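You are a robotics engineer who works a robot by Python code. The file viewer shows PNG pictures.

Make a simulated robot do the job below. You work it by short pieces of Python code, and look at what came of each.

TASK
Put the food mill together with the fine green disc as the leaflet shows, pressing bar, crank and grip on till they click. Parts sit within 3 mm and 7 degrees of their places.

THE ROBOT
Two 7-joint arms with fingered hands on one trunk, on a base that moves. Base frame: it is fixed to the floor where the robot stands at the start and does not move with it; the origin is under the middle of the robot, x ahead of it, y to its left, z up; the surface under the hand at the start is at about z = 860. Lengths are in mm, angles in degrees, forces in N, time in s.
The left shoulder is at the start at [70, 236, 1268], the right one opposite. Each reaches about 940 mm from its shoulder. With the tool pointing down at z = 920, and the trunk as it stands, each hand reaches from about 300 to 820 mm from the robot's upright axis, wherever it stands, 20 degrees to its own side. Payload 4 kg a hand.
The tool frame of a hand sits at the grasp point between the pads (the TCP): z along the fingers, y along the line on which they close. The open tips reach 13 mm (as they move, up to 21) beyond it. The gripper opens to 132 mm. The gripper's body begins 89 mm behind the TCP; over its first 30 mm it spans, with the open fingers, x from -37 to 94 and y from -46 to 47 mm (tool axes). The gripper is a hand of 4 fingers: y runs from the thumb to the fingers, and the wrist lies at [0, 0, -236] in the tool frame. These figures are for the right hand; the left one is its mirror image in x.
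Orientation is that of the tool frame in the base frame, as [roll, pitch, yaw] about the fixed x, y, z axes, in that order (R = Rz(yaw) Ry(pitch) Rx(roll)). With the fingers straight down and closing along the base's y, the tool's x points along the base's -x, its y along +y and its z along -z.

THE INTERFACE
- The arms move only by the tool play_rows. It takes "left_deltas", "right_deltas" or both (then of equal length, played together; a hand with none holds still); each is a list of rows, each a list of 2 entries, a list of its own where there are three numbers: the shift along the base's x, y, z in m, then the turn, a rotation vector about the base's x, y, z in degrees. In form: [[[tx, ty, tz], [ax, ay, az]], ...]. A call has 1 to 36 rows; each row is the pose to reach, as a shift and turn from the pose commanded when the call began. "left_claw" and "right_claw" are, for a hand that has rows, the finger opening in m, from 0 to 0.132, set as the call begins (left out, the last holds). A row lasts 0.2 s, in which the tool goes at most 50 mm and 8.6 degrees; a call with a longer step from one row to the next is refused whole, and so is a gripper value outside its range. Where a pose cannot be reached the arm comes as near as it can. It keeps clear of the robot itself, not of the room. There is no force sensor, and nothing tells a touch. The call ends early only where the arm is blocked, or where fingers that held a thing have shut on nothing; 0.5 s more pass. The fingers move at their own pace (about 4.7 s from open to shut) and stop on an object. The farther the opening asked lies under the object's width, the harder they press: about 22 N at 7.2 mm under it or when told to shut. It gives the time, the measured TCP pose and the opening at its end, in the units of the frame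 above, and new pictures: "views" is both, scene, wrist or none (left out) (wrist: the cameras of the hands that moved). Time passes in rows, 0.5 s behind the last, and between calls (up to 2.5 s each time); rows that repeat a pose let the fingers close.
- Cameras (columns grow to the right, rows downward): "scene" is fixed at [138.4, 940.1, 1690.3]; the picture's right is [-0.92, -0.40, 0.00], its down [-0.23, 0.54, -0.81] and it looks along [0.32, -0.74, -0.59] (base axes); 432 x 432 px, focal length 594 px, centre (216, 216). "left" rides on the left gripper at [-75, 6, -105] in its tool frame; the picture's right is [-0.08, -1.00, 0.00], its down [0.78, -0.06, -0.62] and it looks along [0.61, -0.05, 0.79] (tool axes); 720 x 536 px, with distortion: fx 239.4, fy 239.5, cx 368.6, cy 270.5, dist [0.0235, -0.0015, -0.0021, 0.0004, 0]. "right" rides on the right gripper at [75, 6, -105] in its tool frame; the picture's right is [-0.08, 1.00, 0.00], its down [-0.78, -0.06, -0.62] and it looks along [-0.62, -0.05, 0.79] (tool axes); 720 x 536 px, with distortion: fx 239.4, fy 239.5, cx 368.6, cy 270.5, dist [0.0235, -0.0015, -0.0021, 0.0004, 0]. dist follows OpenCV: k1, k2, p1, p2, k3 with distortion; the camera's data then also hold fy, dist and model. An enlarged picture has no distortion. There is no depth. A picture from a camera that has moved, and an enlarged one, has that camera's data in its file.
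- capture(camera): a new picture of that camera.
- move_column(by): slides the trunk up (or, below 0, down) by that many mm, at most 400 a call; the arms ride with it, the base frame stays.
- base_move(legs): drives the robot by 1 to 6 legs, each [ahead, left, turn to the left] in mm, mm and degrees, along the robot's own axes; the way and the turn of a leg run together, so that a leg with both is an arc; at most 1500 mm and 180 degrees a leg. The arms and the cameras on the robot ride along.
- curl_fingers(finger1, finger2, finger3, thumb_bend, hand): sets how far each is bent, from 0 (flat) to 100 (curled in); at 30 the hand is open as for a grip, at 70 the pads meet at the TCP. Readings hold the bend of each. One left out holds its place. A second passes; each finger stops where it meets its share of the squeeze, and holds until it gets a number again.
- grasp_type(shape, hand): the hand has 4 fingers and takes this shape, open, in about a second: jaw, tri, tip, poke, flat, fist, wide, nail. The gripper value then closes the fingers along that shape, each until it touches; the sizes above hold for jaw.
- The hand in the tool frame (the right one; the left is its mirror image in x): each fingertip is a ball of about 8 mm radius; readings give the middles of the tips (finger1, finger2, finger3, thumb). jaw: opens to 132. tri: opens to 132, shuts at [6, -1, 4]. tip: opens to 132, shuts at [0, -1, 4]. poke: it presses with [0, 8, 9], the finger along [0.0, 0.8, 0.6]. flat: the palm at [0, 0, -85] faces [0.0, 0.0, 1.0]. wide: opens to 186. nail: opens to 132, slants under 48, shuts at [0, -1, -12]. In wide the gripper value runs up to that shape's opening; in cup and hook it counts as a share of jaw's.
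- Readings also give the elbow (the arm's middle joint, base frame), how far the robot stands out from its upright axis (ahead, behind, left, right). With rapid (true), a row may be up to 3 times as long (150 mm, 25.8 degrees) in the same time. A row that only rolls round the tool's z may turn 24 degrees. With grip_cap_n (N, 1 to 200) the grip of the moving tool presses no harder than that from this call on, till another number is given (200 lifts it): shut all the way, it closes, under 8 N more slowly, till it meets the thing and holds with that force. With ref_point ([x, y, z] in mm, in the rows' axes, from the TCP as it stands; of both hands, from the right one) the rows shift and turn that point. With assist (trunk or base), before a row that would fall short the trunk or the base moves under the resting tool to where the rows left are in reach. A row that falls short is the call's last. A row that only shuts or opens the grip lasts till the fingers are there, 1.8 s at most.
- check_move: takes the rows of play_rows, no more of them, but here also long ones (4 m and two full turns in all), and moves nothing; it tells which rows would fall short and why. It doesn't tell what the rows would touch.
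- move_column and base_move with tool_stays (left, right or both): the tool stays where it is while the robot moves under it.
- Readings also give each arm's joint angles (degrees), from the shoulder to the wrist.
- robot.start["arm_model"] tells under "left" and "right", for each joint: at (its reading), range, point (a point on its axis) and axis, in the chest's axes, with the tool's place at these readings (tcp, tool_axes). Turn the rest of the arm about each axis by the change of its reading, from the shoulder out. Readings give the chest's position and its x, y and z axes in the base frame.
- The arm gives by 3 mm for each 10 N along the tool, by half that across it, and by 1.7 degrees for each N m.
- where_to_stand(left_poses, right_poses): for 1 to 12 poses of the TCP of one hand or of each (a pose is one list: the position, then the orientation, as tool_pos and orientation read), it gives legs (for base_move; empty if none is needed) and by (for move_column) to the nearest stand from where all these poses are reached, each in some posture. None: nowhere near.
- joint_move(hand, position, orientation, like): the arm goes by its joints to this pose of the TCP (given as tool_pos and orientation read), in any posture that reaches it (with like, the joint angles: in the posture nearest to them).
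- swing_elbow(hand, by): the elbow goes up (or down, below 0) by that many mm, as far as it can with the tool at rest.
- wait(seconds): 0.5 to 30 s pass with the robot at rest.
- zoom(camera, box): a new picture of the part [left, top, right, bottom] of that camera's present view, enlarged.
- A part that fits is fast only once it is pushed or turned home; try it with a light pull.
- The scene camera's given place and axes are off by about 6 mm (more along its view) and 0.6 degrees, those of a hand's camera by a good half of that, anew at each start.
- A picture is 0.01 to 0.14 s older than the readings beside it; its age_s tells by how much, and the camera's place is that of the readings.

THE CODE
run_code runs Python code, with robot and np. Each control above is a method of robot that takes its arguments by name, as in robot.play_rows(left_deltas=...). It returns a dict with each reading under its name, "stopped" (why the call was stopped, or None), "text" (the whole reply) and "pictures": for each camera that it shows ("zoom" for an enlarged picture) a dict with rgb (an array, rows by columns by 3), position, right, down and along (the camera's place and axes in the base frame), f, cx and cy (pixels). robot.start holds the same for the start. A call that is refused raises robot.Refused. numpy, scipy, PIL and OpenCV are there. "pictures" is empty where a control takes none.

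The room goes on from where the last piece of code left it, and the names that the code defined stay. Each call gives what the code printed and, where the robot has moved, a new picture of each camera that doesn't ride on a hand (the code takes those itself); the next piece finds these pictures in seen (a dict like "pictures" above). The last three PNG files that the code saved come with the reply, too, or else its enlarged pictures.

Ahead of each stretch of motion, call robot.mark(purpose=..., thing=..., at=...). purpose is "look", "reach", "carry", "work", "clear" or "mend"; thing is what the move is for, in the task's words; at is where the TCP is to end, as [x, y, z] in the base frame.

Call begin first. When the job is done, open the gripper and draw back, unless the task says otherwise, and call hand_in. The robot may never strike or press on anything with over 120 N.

Request:
begin()

```text
The code runs in /workdir/runs/start0.
time: 0.0
left_tool_pos: [449.4, 183.5, 1160.6]
left_orientation: [180.0, -0.2, 180.0]
left_finger_gap: 131.9
left_shape: jaw
left_bend: [30.0, 30.0, 30.0, 30.0]
left_fingertips: [[-22.9, 73.9, 5.0], [-0.2, 74.3, 5.8], [23.4, 73.7, 4.9], [-0.1, -75.5, 3.7]]
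left_joint angles: [135.4, 38.0, -109.7, 116.2, -83.7, 35.4, -106.1]
left_elbow: [282.0, 426.8, 1470.0]
right_tool_pos: [495.0, -261.9, 1237.3]
right_orientation: [179.8, 0.0, -180.0]
right_finger_gap: 131.8
right_shape: jaw
right_bend: [30.0, 30.0, 30.0, 30.0]
right_fingertips: [[23.3, 74.1, 5.1], [0.1, 74.1, 5.5], [-23.1, 73.5, 5.2], [0.0, -75.5, 3.5]]
right_joint angles: [-28.5, 146.4, 48.4, 99.1, -83.8, 46.7, 49.4]
right_elbow: [233.2, -410.3, 1523.6]
trunk travel left (down, up): [-747.0, 193.0]
robot x, y, heading: [-3.6, 0.9, -0.0]
stands out: [550.0, 288.0, 501.0, 492.0]
chest position: [4.5, 0.3, 1268.1]
chest axes: [[1.0, 0.0, -0.0032], [0.0, 1.0, 0.0001], [0.0032, -0.0001, 1.0]]
at 0 s; pictures: scene
```

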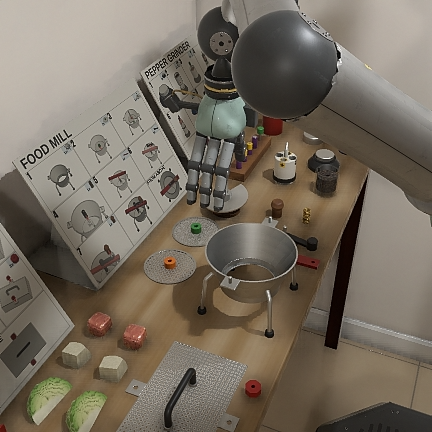

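```python
from PIL import Image
print(robot.start.keys())
print(robot.start['arm_model'])
def save(p,name,s=1):
    im=Image.fromarray(np.asarray(p['rgb']).astype('uint8'))
    if s!=1: im=im.resize((int(im.width*s),int(im.height*s)),Image.LANCZOS)
    im.save(name)
r=robot.zoom(camera='scene',box=[10,80,220,290]); 
print(r['text'],r['pictures']['zoom']['rgb'].shape, r['pictures']['zoom'].keys())
save(r['pictures']['zoom'],'a.png',2)
l=robot.capture(camera='left');save(l['pictures']['left'],'b.png',1.5)
rr=robot.capture(camera='right');save(rr['pictures']['right'],'c.png',1.5)
```

```text
dict_keys(['stopped', 'text', 'time', 'left_tool_pos', 'left_orientation', 'left_finger_gap', 'left_shape', 'left_bend', 'left_fingertips', 'left_joint angles', 'left_elbow', 'right_tool_pos', 'right_orientation', 'right_finger_gap', 'right_shape', 'right_bend', 'right_fingertips', 'right_joint angles', 'right_elbow', 'trunk travel left (down, up)', 'robot x, y, heading', 'stands out', 'chest position', 'chest axes', 'pictures', 'arm_model'])
{'left': {'at': [135.35, 38.05, -109.67, 116.21, -83.69, 35.43, -106.05], 'range': [[-66.0, 170.0], [-23.0, 147.0], [-147.0, 147.0], [2.0, 144.0], [-84.0, 84.0], [-115.0, 115.0], [-172.0, 172.0]], 'point': [[66.0, 162.4, 0.5], [66.0, 235.6, 0.5], [123.5, 299.8, 59.0], [277.9, 426.4, 201.3], [396.7, 170.9, 194.9], [440.7, 183.4, 131.2], [440.9, 183.4, 76.2]], 'axis': [[0.0, -1.0, 0.0001], [-0.7137, 0.0001, 0.7005], [-0.5516, -0.6164, -0.562], [0.5268, 0.265, -0.8077], [-0.7805, -0.2255, -0.583], [-0.2767, 0.961, -0.0013], [-0.0044, 0.0001, 1.0]], 'slides': [False, False, False, False, False, False, False], 'tcp': [441.7, 183.4, -105.2], 'tool_axes': [[-1.0, -0.0002, -0.0044], [-0.0002, 1.0, -0.0001], [0.0044, -0.0001, -1.0]]}, 'right': {'at': [-28.47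, 146.36, 48.43, 99.12, -83.76, 46.75, 49.38], 'range': [[-66.0, 170.0], [-23.0, 147.0], [-147.0, 147.0], [2.0, 144.0], [-84.0, 84.0], [-115.0, 115.0], [-172.0, 172.0]], 'point': [[66.0, -162.2, 0.5], [66.0, -235.4, 0.5], [107.1, -293.1, 76.9], [227.6, -408.3, 256.7], [442.1, -225.4, 261.1], [486.0, -262.5, 207.6], [486.5, -262.4, 152.6]], 'axis': [[0.0, -1.0, 0.0001], [-0.8805, 0.0, 0.474], [0.3946, -0.5539, 0.7331], [-0.4845, 0.5525, 0.6783], [0.5134, -0.4482, 0.7318], [0.6514, 0.7587, 0.0077], [0.0089, 0.0025, -1.0]], 'slides': [False, False, False, False, False, False, False], 'tcp': [488.1, -262.0, -28.7], 'tool_axes': [[-1.0, 0.0005, -0.0089], [0.0005, 1.0, 0.0025], [0.0089, 0.0025, -1.0]]}}
2.06 times; it has an f, cx and cy of its own (432, 432, 3) dict_keys(['position', 'right', 'down', 'along', 'f', 'cx', 'cy', 'age_s', 'rgb'])
at 0 s; pictures: a.png, b.png, c.png
```

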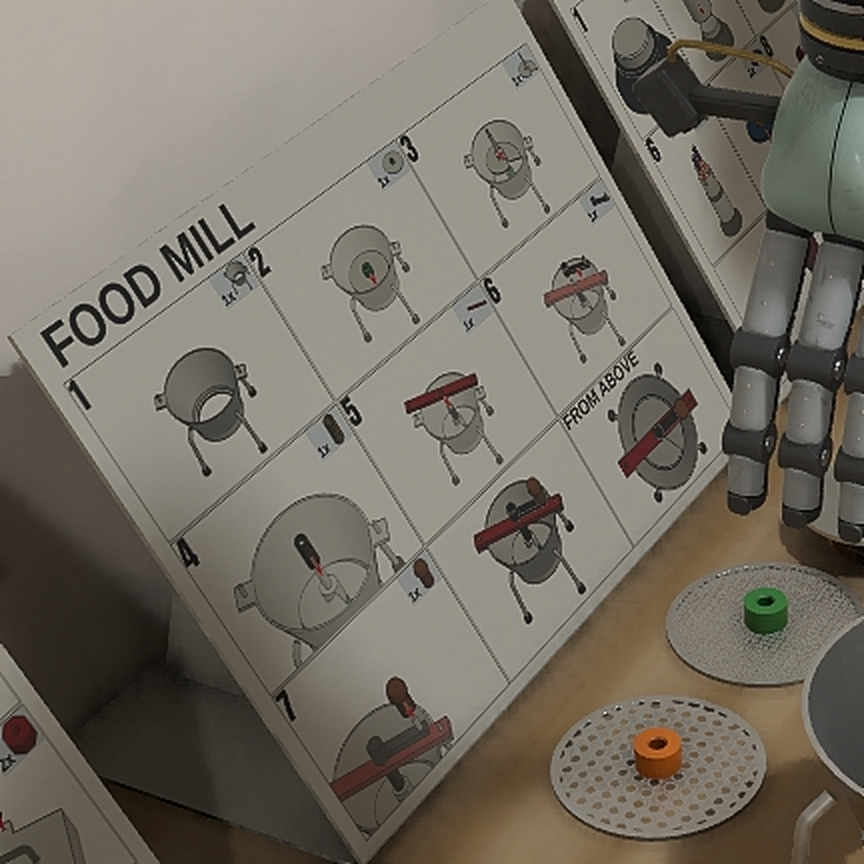

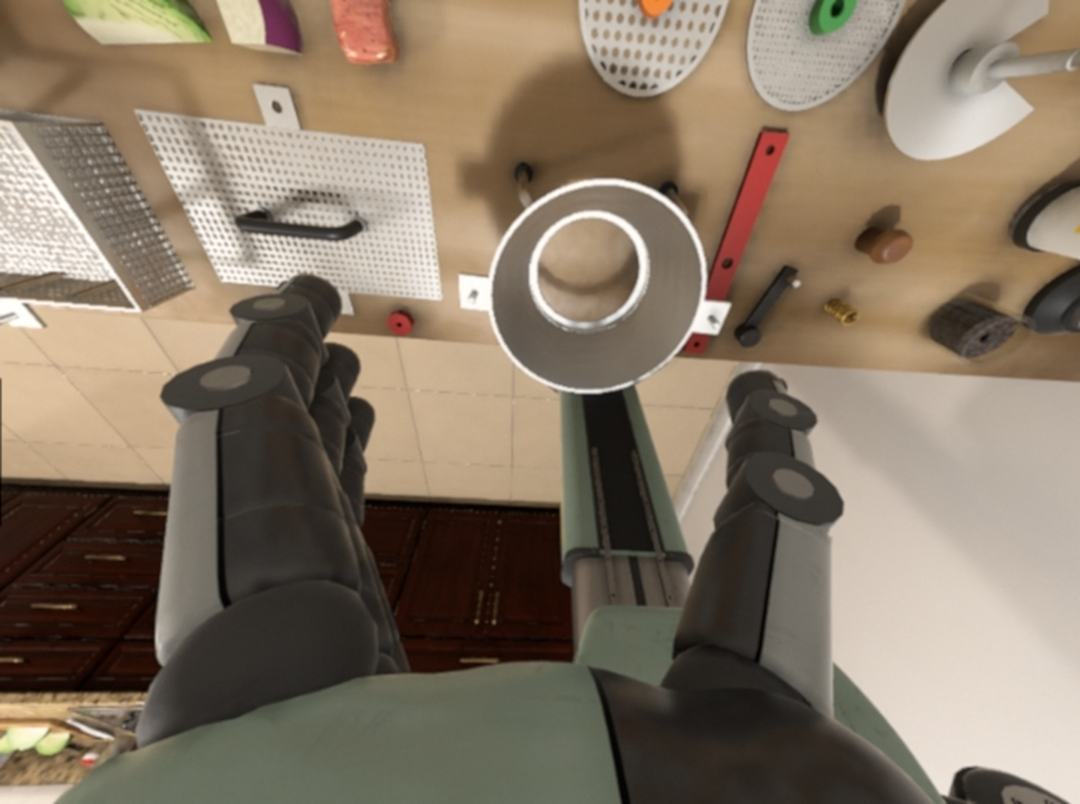

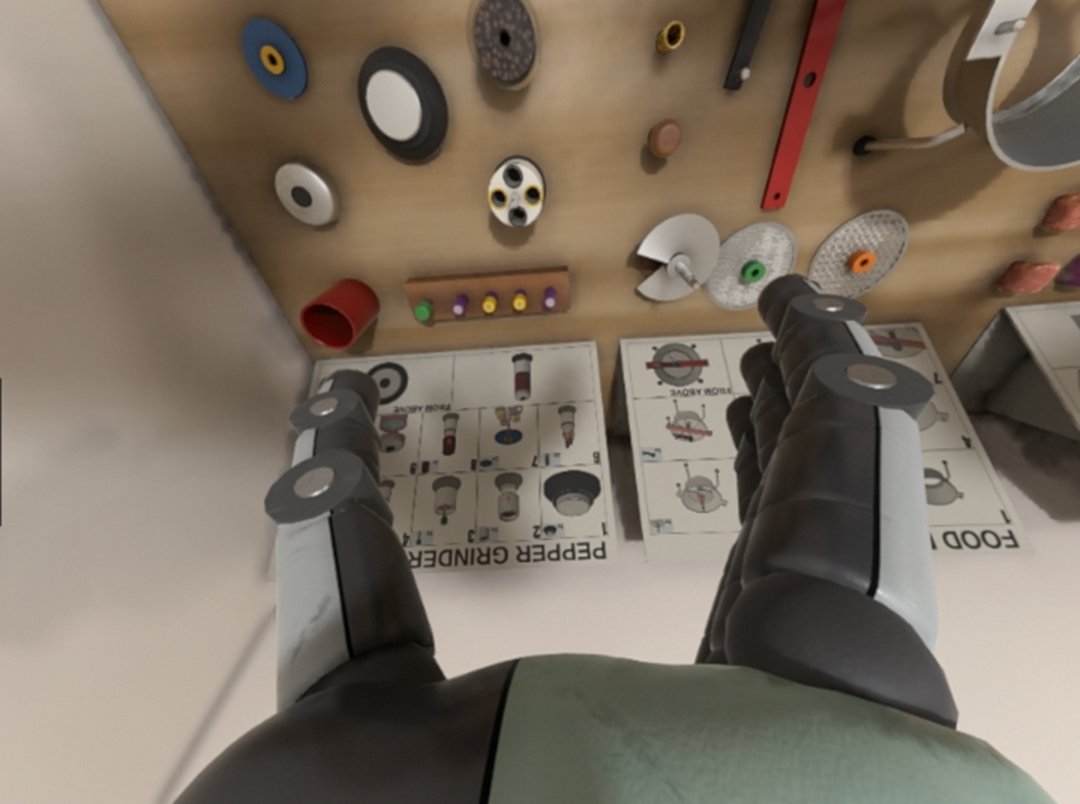

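```python
def Z(cam,box):
    return robot.zoom(camera=cam,box=[int(round(b)) for b in box])['pictures']['zoom']
def mosaic(ps,name,cols=2,s=1):
    ims=[Image.fromarray(np.asarray(p['rgb']).astype('uint8')) for p in ps]
    w=max(i.width for i in ims);h=max(i.height for i in ims)
    rows=(len(ims)+cols-1)//cols
    M=Image.new('RGB',(w*cols,h*rows))
    for k,i in enumerate(ims): M.paste(i,((k%cols)*w,(k//cols)*h))
    if s!=1: M=M.resize((int(M.width*s),int(M.height*s)),Image.LANCZOS)
    M.save(name)
def Zc(cam,u,v,h): return Z(cam,[u-h,v-h,u+h,v+h])
pts=[(62,172),(100,143),(132,114),(82,213),(120,180),(152,150),(105,255),(137,208),(170,183)]
ps=[Zc('scene',u,v,32) for u,v in pts]
mosaic(ps[:4],'a.png',2,1.3);mosaic(ps[4:8],'b.png',2,1.3);mosaic(ps[8:],'c.png',1,1.5)
```

```text
at 0 s; pictures: a.png, b.png, c.png
```

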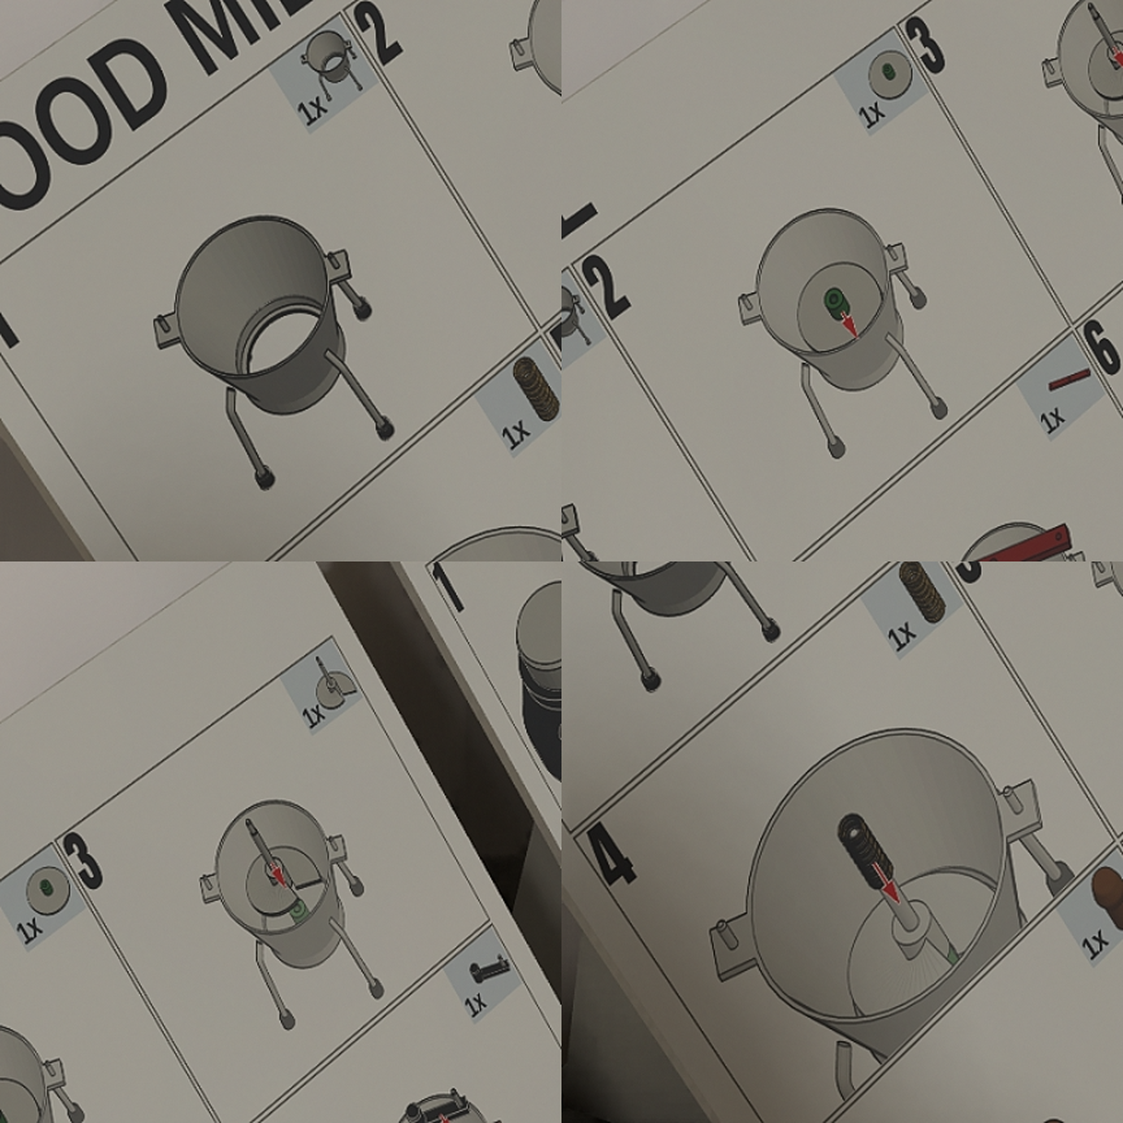

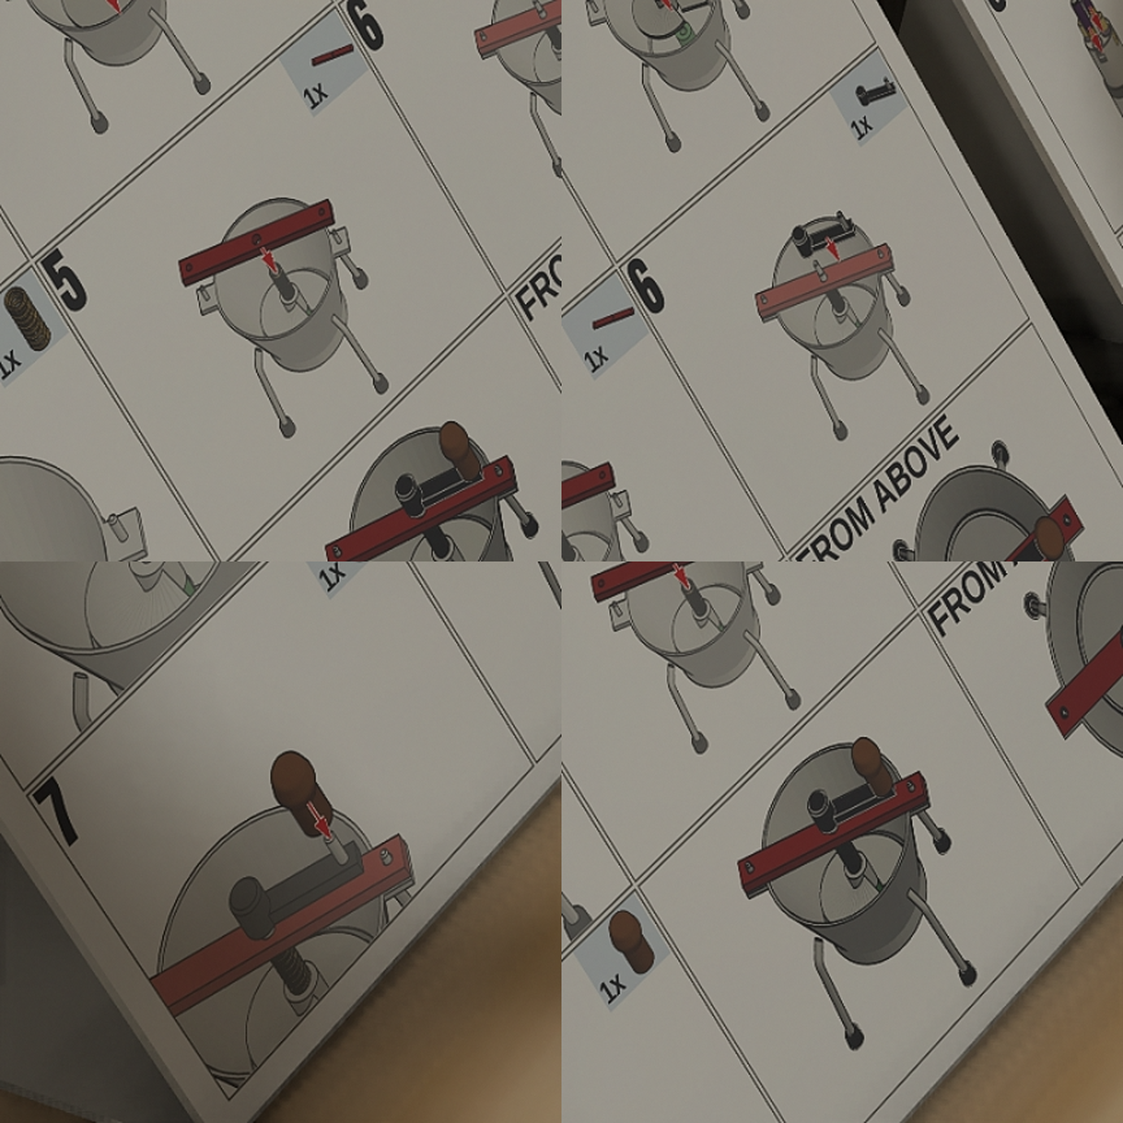

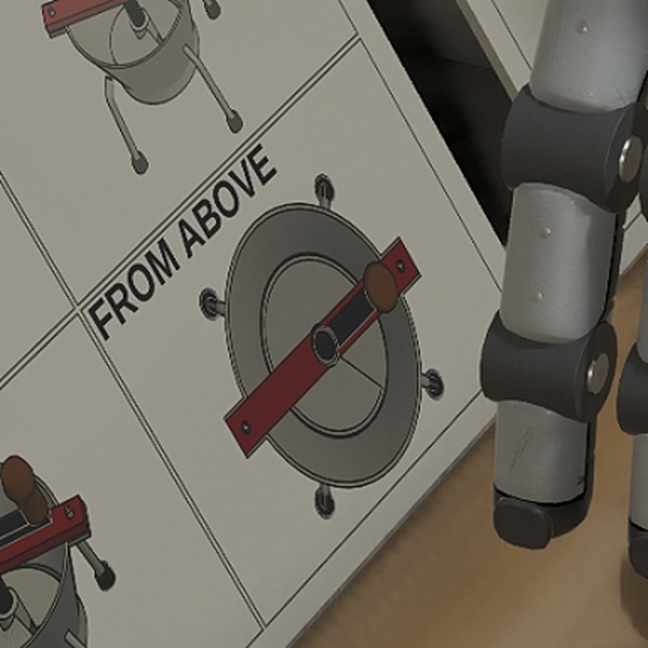

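```python
S={}
S['bowl']=Z('scene',[190,205,330,345])
S['disc']=Zc('scene',196,232,36)
S['small']=Zc('scene',295,235,40)
S['blade']=Zc('scene',226,195,36)
mosaic([S['bowl'],S['disc'],S['small'],S['blade']],'a.png',2,1.5)
Lz={}
Lz['bowl']=Z('left',[290,100,510,280])
Lz['small']=Z('left',[440,70,640,250])
print(Lz['bowl']['rgb'].shape)
save(Lz['bowl'],'b.png',1.5);save(Lz['small'],'c.png',1.5)
```

```text
(540, 720, 3)
at 0 s; pictures: a.png, b.png, c.png
```

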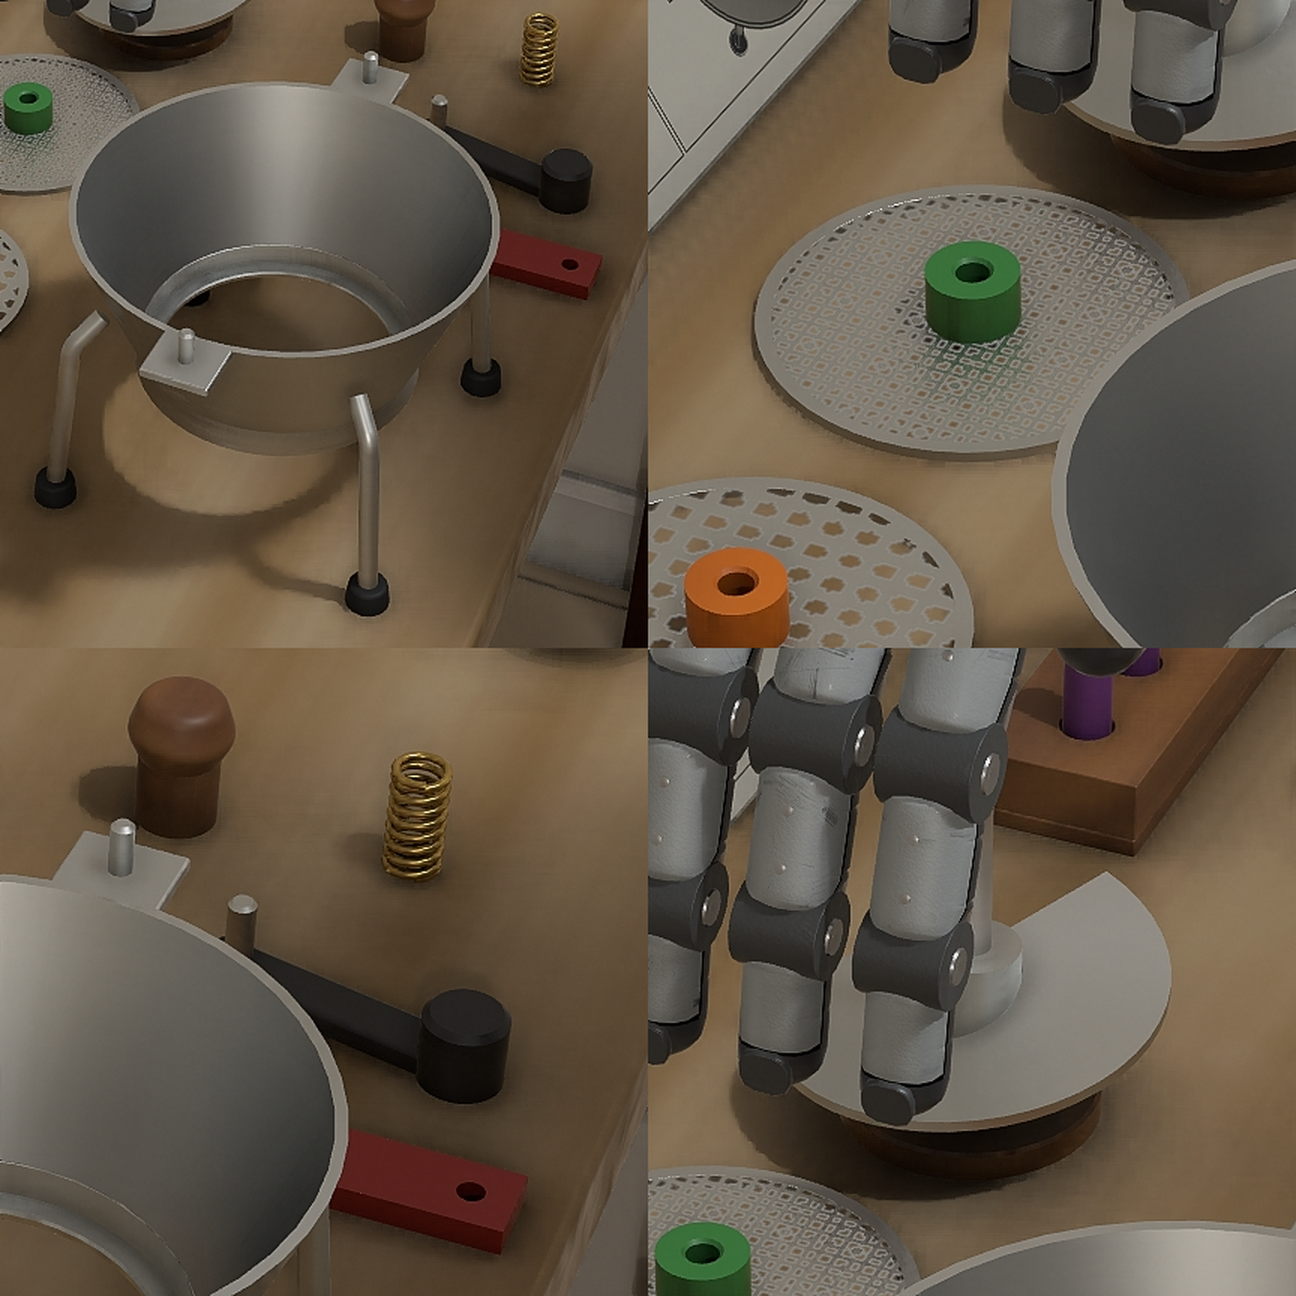

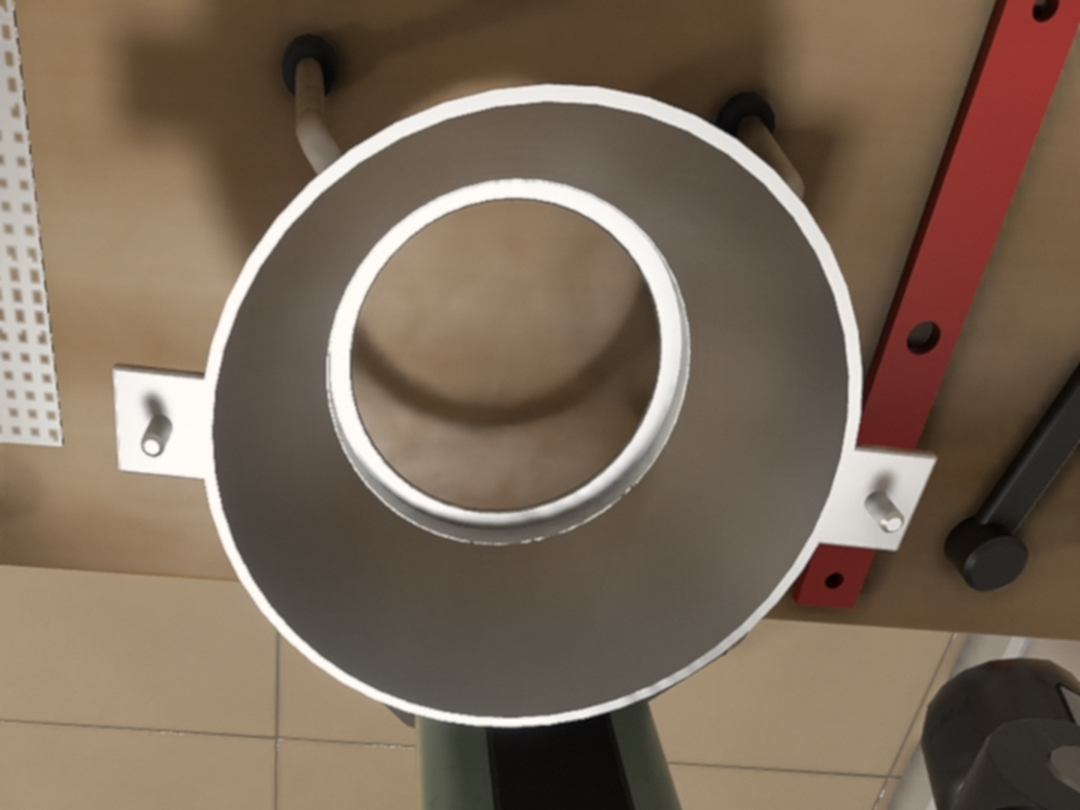

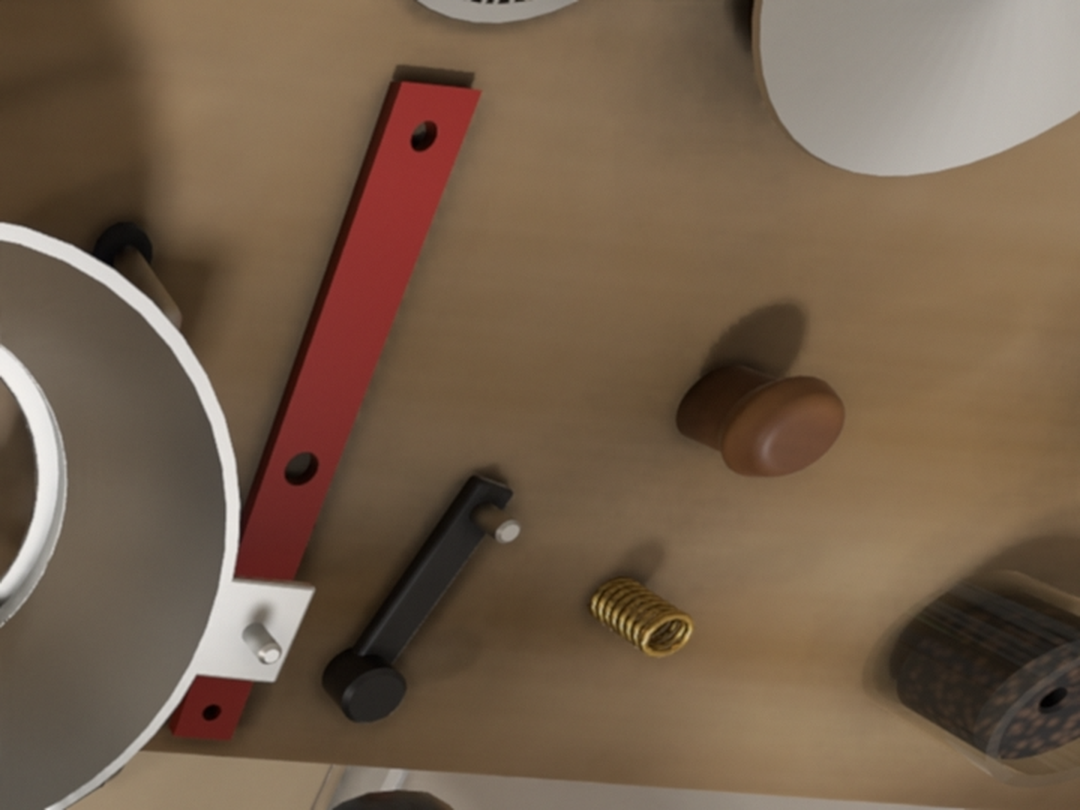

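```python
Rz={}
Rz['small']=Z('right',[410,0,570,150])
Rz['blade']=Z('right',[410,125,550,225])
Lz['blade']=Z('left',[560,0,720,120])
save(Rz['small'],'a.png',1.5);save(Rz['blade'],'b.png',1.5);save(Lz['blade'],'c.png',1.5)
for p in (Rz['small'],Rz['blade'],Lz['blade'],S['small'],l['pictures']['left']):
    print({k:v for k,v in p.items() if k!='rgb'})
```

```text
{'position': array([ 421.1, -258. , 1340.1]), 'right': array([0.0767, 0.9971, 0.0032]), 'down': array([ 0.7835, -0.0623,  0.6183]), 'along': array([ 0.6167, -0.0449, -0.7859]), 'f': 896.3, 'cx': -83.3, 'cy': 979.1, 'age_s': 0.051}
{'position': array([ 421.1, -258. , 1340.1]), 'right': array([0.0767, 0.9971, 0.0032]), 'down': array([ 0.7835, -0.0623,  0.6183]), 'along': array([ 0.6167, -0.0449, -0.7859]), 'f': 1250.5, 'cx': -213.6, 'cy': 761.2, 'age_s': 0.051}
{'position': array([ 523. ,  188.5, 1264.6]), 'right': array([ 7.850e-02, -9.969e-01, -5.000e-04]), 'down': array([-0.7846, -0.062 ,  0.617 ]), 'along': array([-0.6151, -0.0481, -0.787 ]), 'f': 1109.3, 'cx': -840.2, 'cy': 1198.8, 'age_s': 0.036}
{'position': array([ 138.4,  940.1, 1690.3]), 'right': array([-0.9174, -0.398 ,  0.    ]), 'down': array([-0.2331,  0.5373, -0.8106]), 'along': array([ 0.3226, -0.7436, -0.5857]), 'f': 3204.7, 'cx': -210.6, 'cy': 113.4, 'age_s': 0.113}
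{'position': array([ 523. ,  188.5, 1264.6]), 'right': array([ 7.850e-02, -9.969e-01, -5.000e-04]), 'down': array([-0.7846, -0.062 ,  0.617 ]), 'along': array([-0.6151, -0.0481, -0.787 ]), 'f': 239.4, 'cx': 368.6, 'cy': 270.5, 'fy': 239.5, 'dist': array([ 0.0235, -0.0015, -0.0021,  0.0004,  0.    ]), 'model': 'radial', 'age_s': 0.036}
at 0 s; pictures: a.png, b.png, c.png
```

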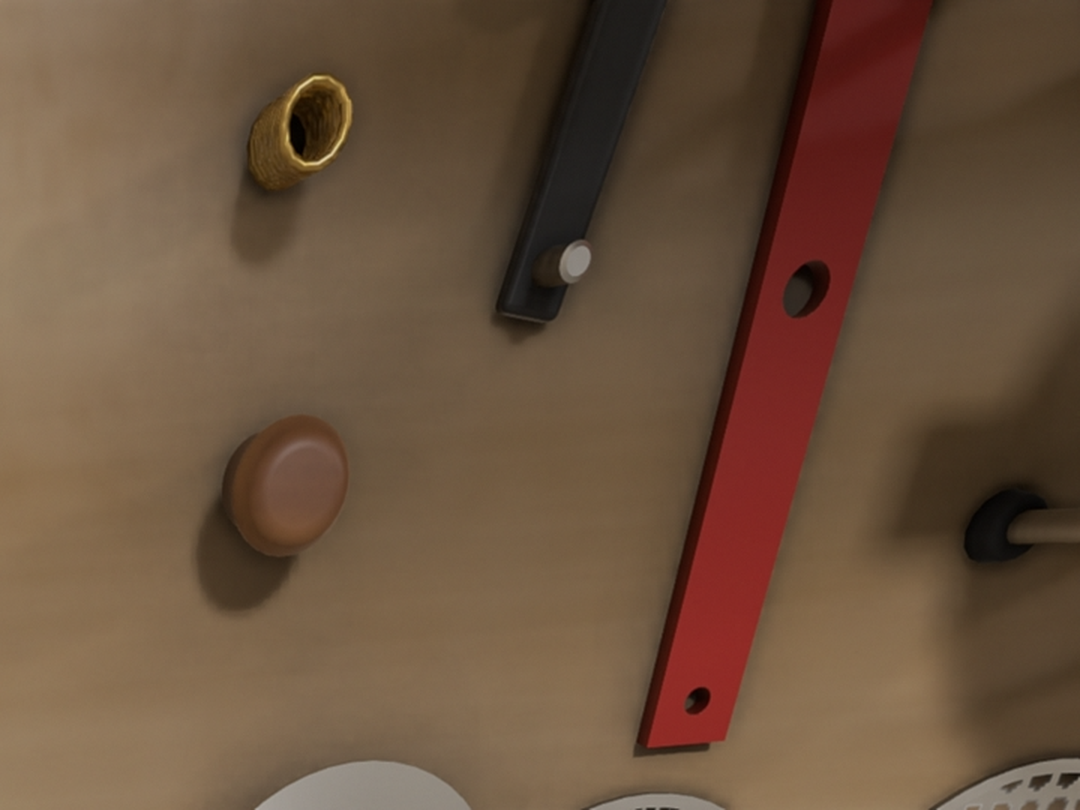

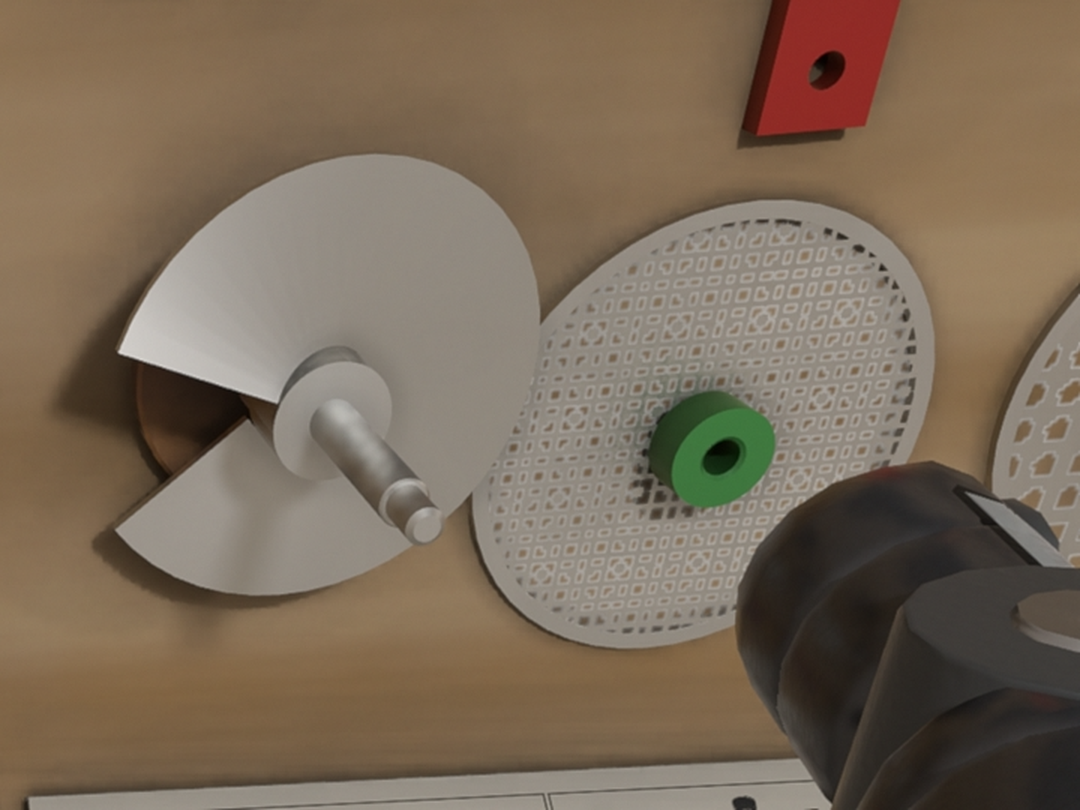

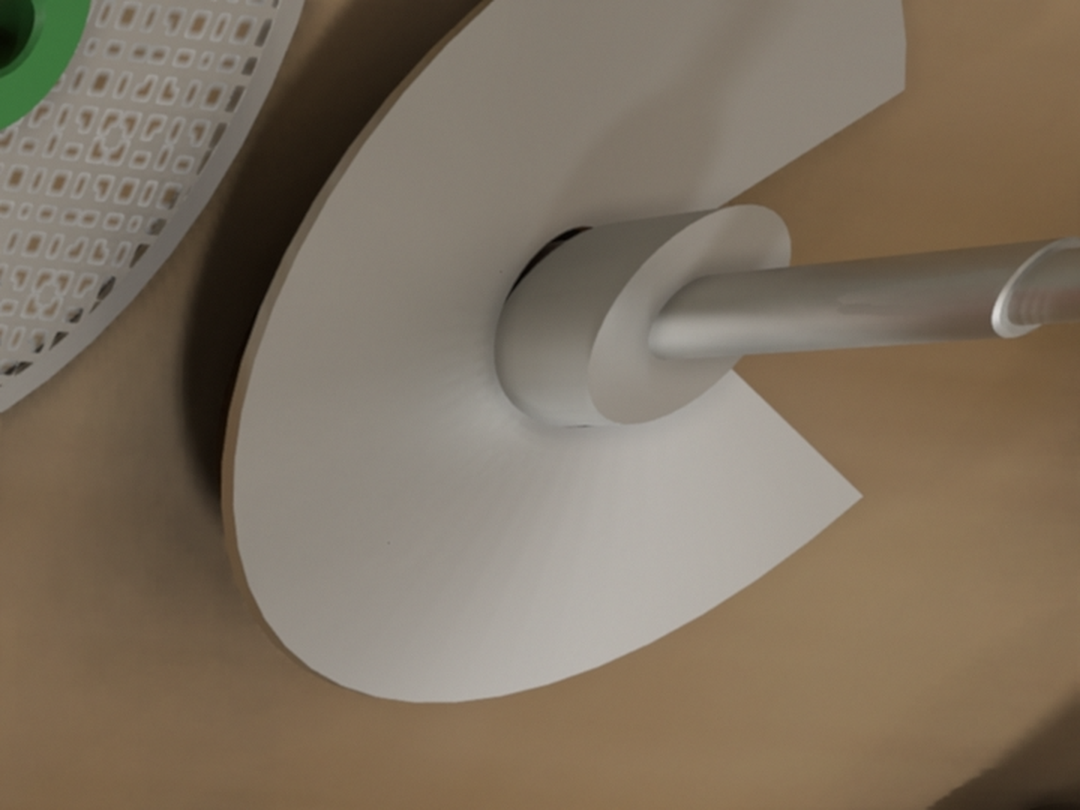

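```python
from scipy.spatial.transform import Rotation as Rot
from scipy.optimize import least_squares
import cv2
np.set_printoptions(precision=1,suppress=True,linewidth=160)
def ray(p,u,v):
    if 'dist' in p:
        K=np.array([[p['f'],0,p['cx']],[0,p['fy'],p['cy']],[0,0,1]])
        x,y=cv2.undistortPoints(np.array([[[u,v]]],float),K,np.array(p['dist']))[0,0]
    else: x,y=(u-p['cx'])/p['f'],(v-p['cy'])/p['f']
    d=p['right']*x+p['down']*y+p['along']
    return np.array(p['position'],float),d/np.linalg.norm(d)
def proj(p,X):
    X=np.asarray(X,float)
    d=X-p['position']
    z=d@p['along'];x=d@p['right']/z;y=d@p['down']/z
    if 'dist' in p:
        k1,k2,p1,p2,k3=p['dist'];r2=x*x+y*y;k=1+k1*r2+k2*r2*r2
        x,y=x*k+2*p1*x*y+p2*(r2+2*x*x),y*k+p1*(r2+2*y*y)+2*p2*x*y
        return np.stack([x*p['f']+p['cx'],y*p['fy']+p['cy']],-1)
    return np.stack([x*p['f']+p['cx'],y*p['f']+p['cy']],-1)
def tri(obs):
    A=np.zeros((3,3));b=np.zeros(3);rs=[ray(*o) for o in obs]
    for o,d in rs:
        M=np.eye(3)-np.outer(d,d);A+=M;b+=M@o
    X=np.linalg.solve(A,b)
    return X,[round(float(np.linalg.norm(np.cross(X-o,d))),1) for o,d in rs]
def onz(p,u,v,z):
    o,d=ray(p,u,v);return o+d*(z-o[2])/d[2]
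def o(p,U,V,s=1.5): return (p,U/s,V/s)
T={}
T['barFar']=[o(Lz['small'],424,135),o(Rz['blade'],827,70)]
T['barMid']=[o(Lz['small'],301,468),o(Rz['small'],806,289)]
T['barNear']=[o(Lz['small'],211,712),o(S['small'],471,1191-648)]
T['crankpin']=[o(Lz['small'],508,531),o(Rz['small'],576,261),o(S['small'],243,904-648)]
T['crankhub']=[o(Lz['small'],374,695),o(S['small'],466,1014-648)]
T['spring']=[o(Lz['small'],668,635),o(Rz['small'],317,122),o(S['small'],421,770-648)]
T['grip']=[o(Lz['small'],793,430),o(Rz['small'],299,487),o(S['small'],182,705-648)]
T['green']=[o(Rz['blade'],723,457),o(S['disc'],973-648,270)]
T['pinR']=[o(Lz['bowl'],891,522),o(S['small'],123,826-648)]
T['pinL']=[o(Lz['bowl'],152,447),o(S['bowl'],186,333)]
T['collar']=[o(Lz['blade'],689,315),o(Rz['blade'],333,421)]
T['bladecorner']=[o(Lz['blade'],862,495),o(Rz['blade'],118,352),o(S['blade'],1107-648,872-648)]
P={}
for k,v in T.items():
    P[k],e=tri(v);print(k,P[k],e)
```

```text
barFar [513.5  -6.9 864. ] [2.0, 2.0]
barMid [416.3  -6.8 863.5] [1.6, 1.6]
barNear [330.5   2.8 892.2] [5.2, 5.2]
crankpin [410.7 -78.4 897.7] [8.9, 6.5, 9.0]
crankhub [348.3 -48.8 905.7] [6.0, 6.0]
spring [ 381.7 -147.7  905.8] [9.1, 5.9, 8.8]
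grip [ 451.1 -144.6  909.2] [9.6, 6.9, 10.2]
green [595.4 -18.7 891.1] [7.8, 7.8]
pinR [ 412.2   56.7 1020. ] [4.6, 4.6]
pinL [ 418.1  238.  1016.3] [1.3, 1.3]
collar [ 568.  -120.2  907.9] [2.1, 2.1]
bladecorner [ 550.4 -168.7  919. ] [8.2, 6.8, 10.4]
at 0 s; pictures: none, as the robot has not moved
```

```python
print(l.keys(), l['text'])
import inspect
print([a for a in dir(robot) if not a.startswith('_')])
full={'scene':robot.start['pictures']['scene'],'left':l['pictures']['left'],'right':rr['pictures']['right']}
def refresh(cams=('left','right')):
    for c in cams: full[c]=robot.capture(camera=c)['pictures'][c]
def Zat(cam,X,mag=6):
    u,v=proj(full[cam],X)
    W,H=(432,432) if cam=='scene' else (720,536)
    w,h=W/mag/2,H/mag/2
    u=min(max(u,w),W-w);v=min(max(v,h),H-h)
    return Z(cam,[u-w,v-h,u+w,v+h])
A={}
A['R_pinR']=Z('right',[610,0,720,84])
A['R_bowl']=Z('right',[550,0,720,128])
A['L_pinR']=Zat('left',[416,54,1010])
A['L_pinL']=Zat('left',[418,238,1010])
mosaic([A['R_pinR'],A['R_bowl'],A['L_pinR'],A['L_pinL']],'a.png')
A['L_green']=Z('left',[495,0,615,90])
A['L_orange']=Z('left',[378,0,498,90])
A['R_orange']=Z('right',[510,125,630,215])
A['S_orange']=Zc('scene',170,262,36)
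mosaic([A['L_green'],A['L_orange'],A['R_orange'],A['S_orange']],'b.png')
A['hand']=Z('scene',[150,70,290,215]);save(A['hand'],'c.png',2)
```

```text
dict_keys(['stopped', 'text', 'taken', 'pictures']) taken
['Refused', 'start']
at 0 s; pictures: a.png, b.png, c.png
```

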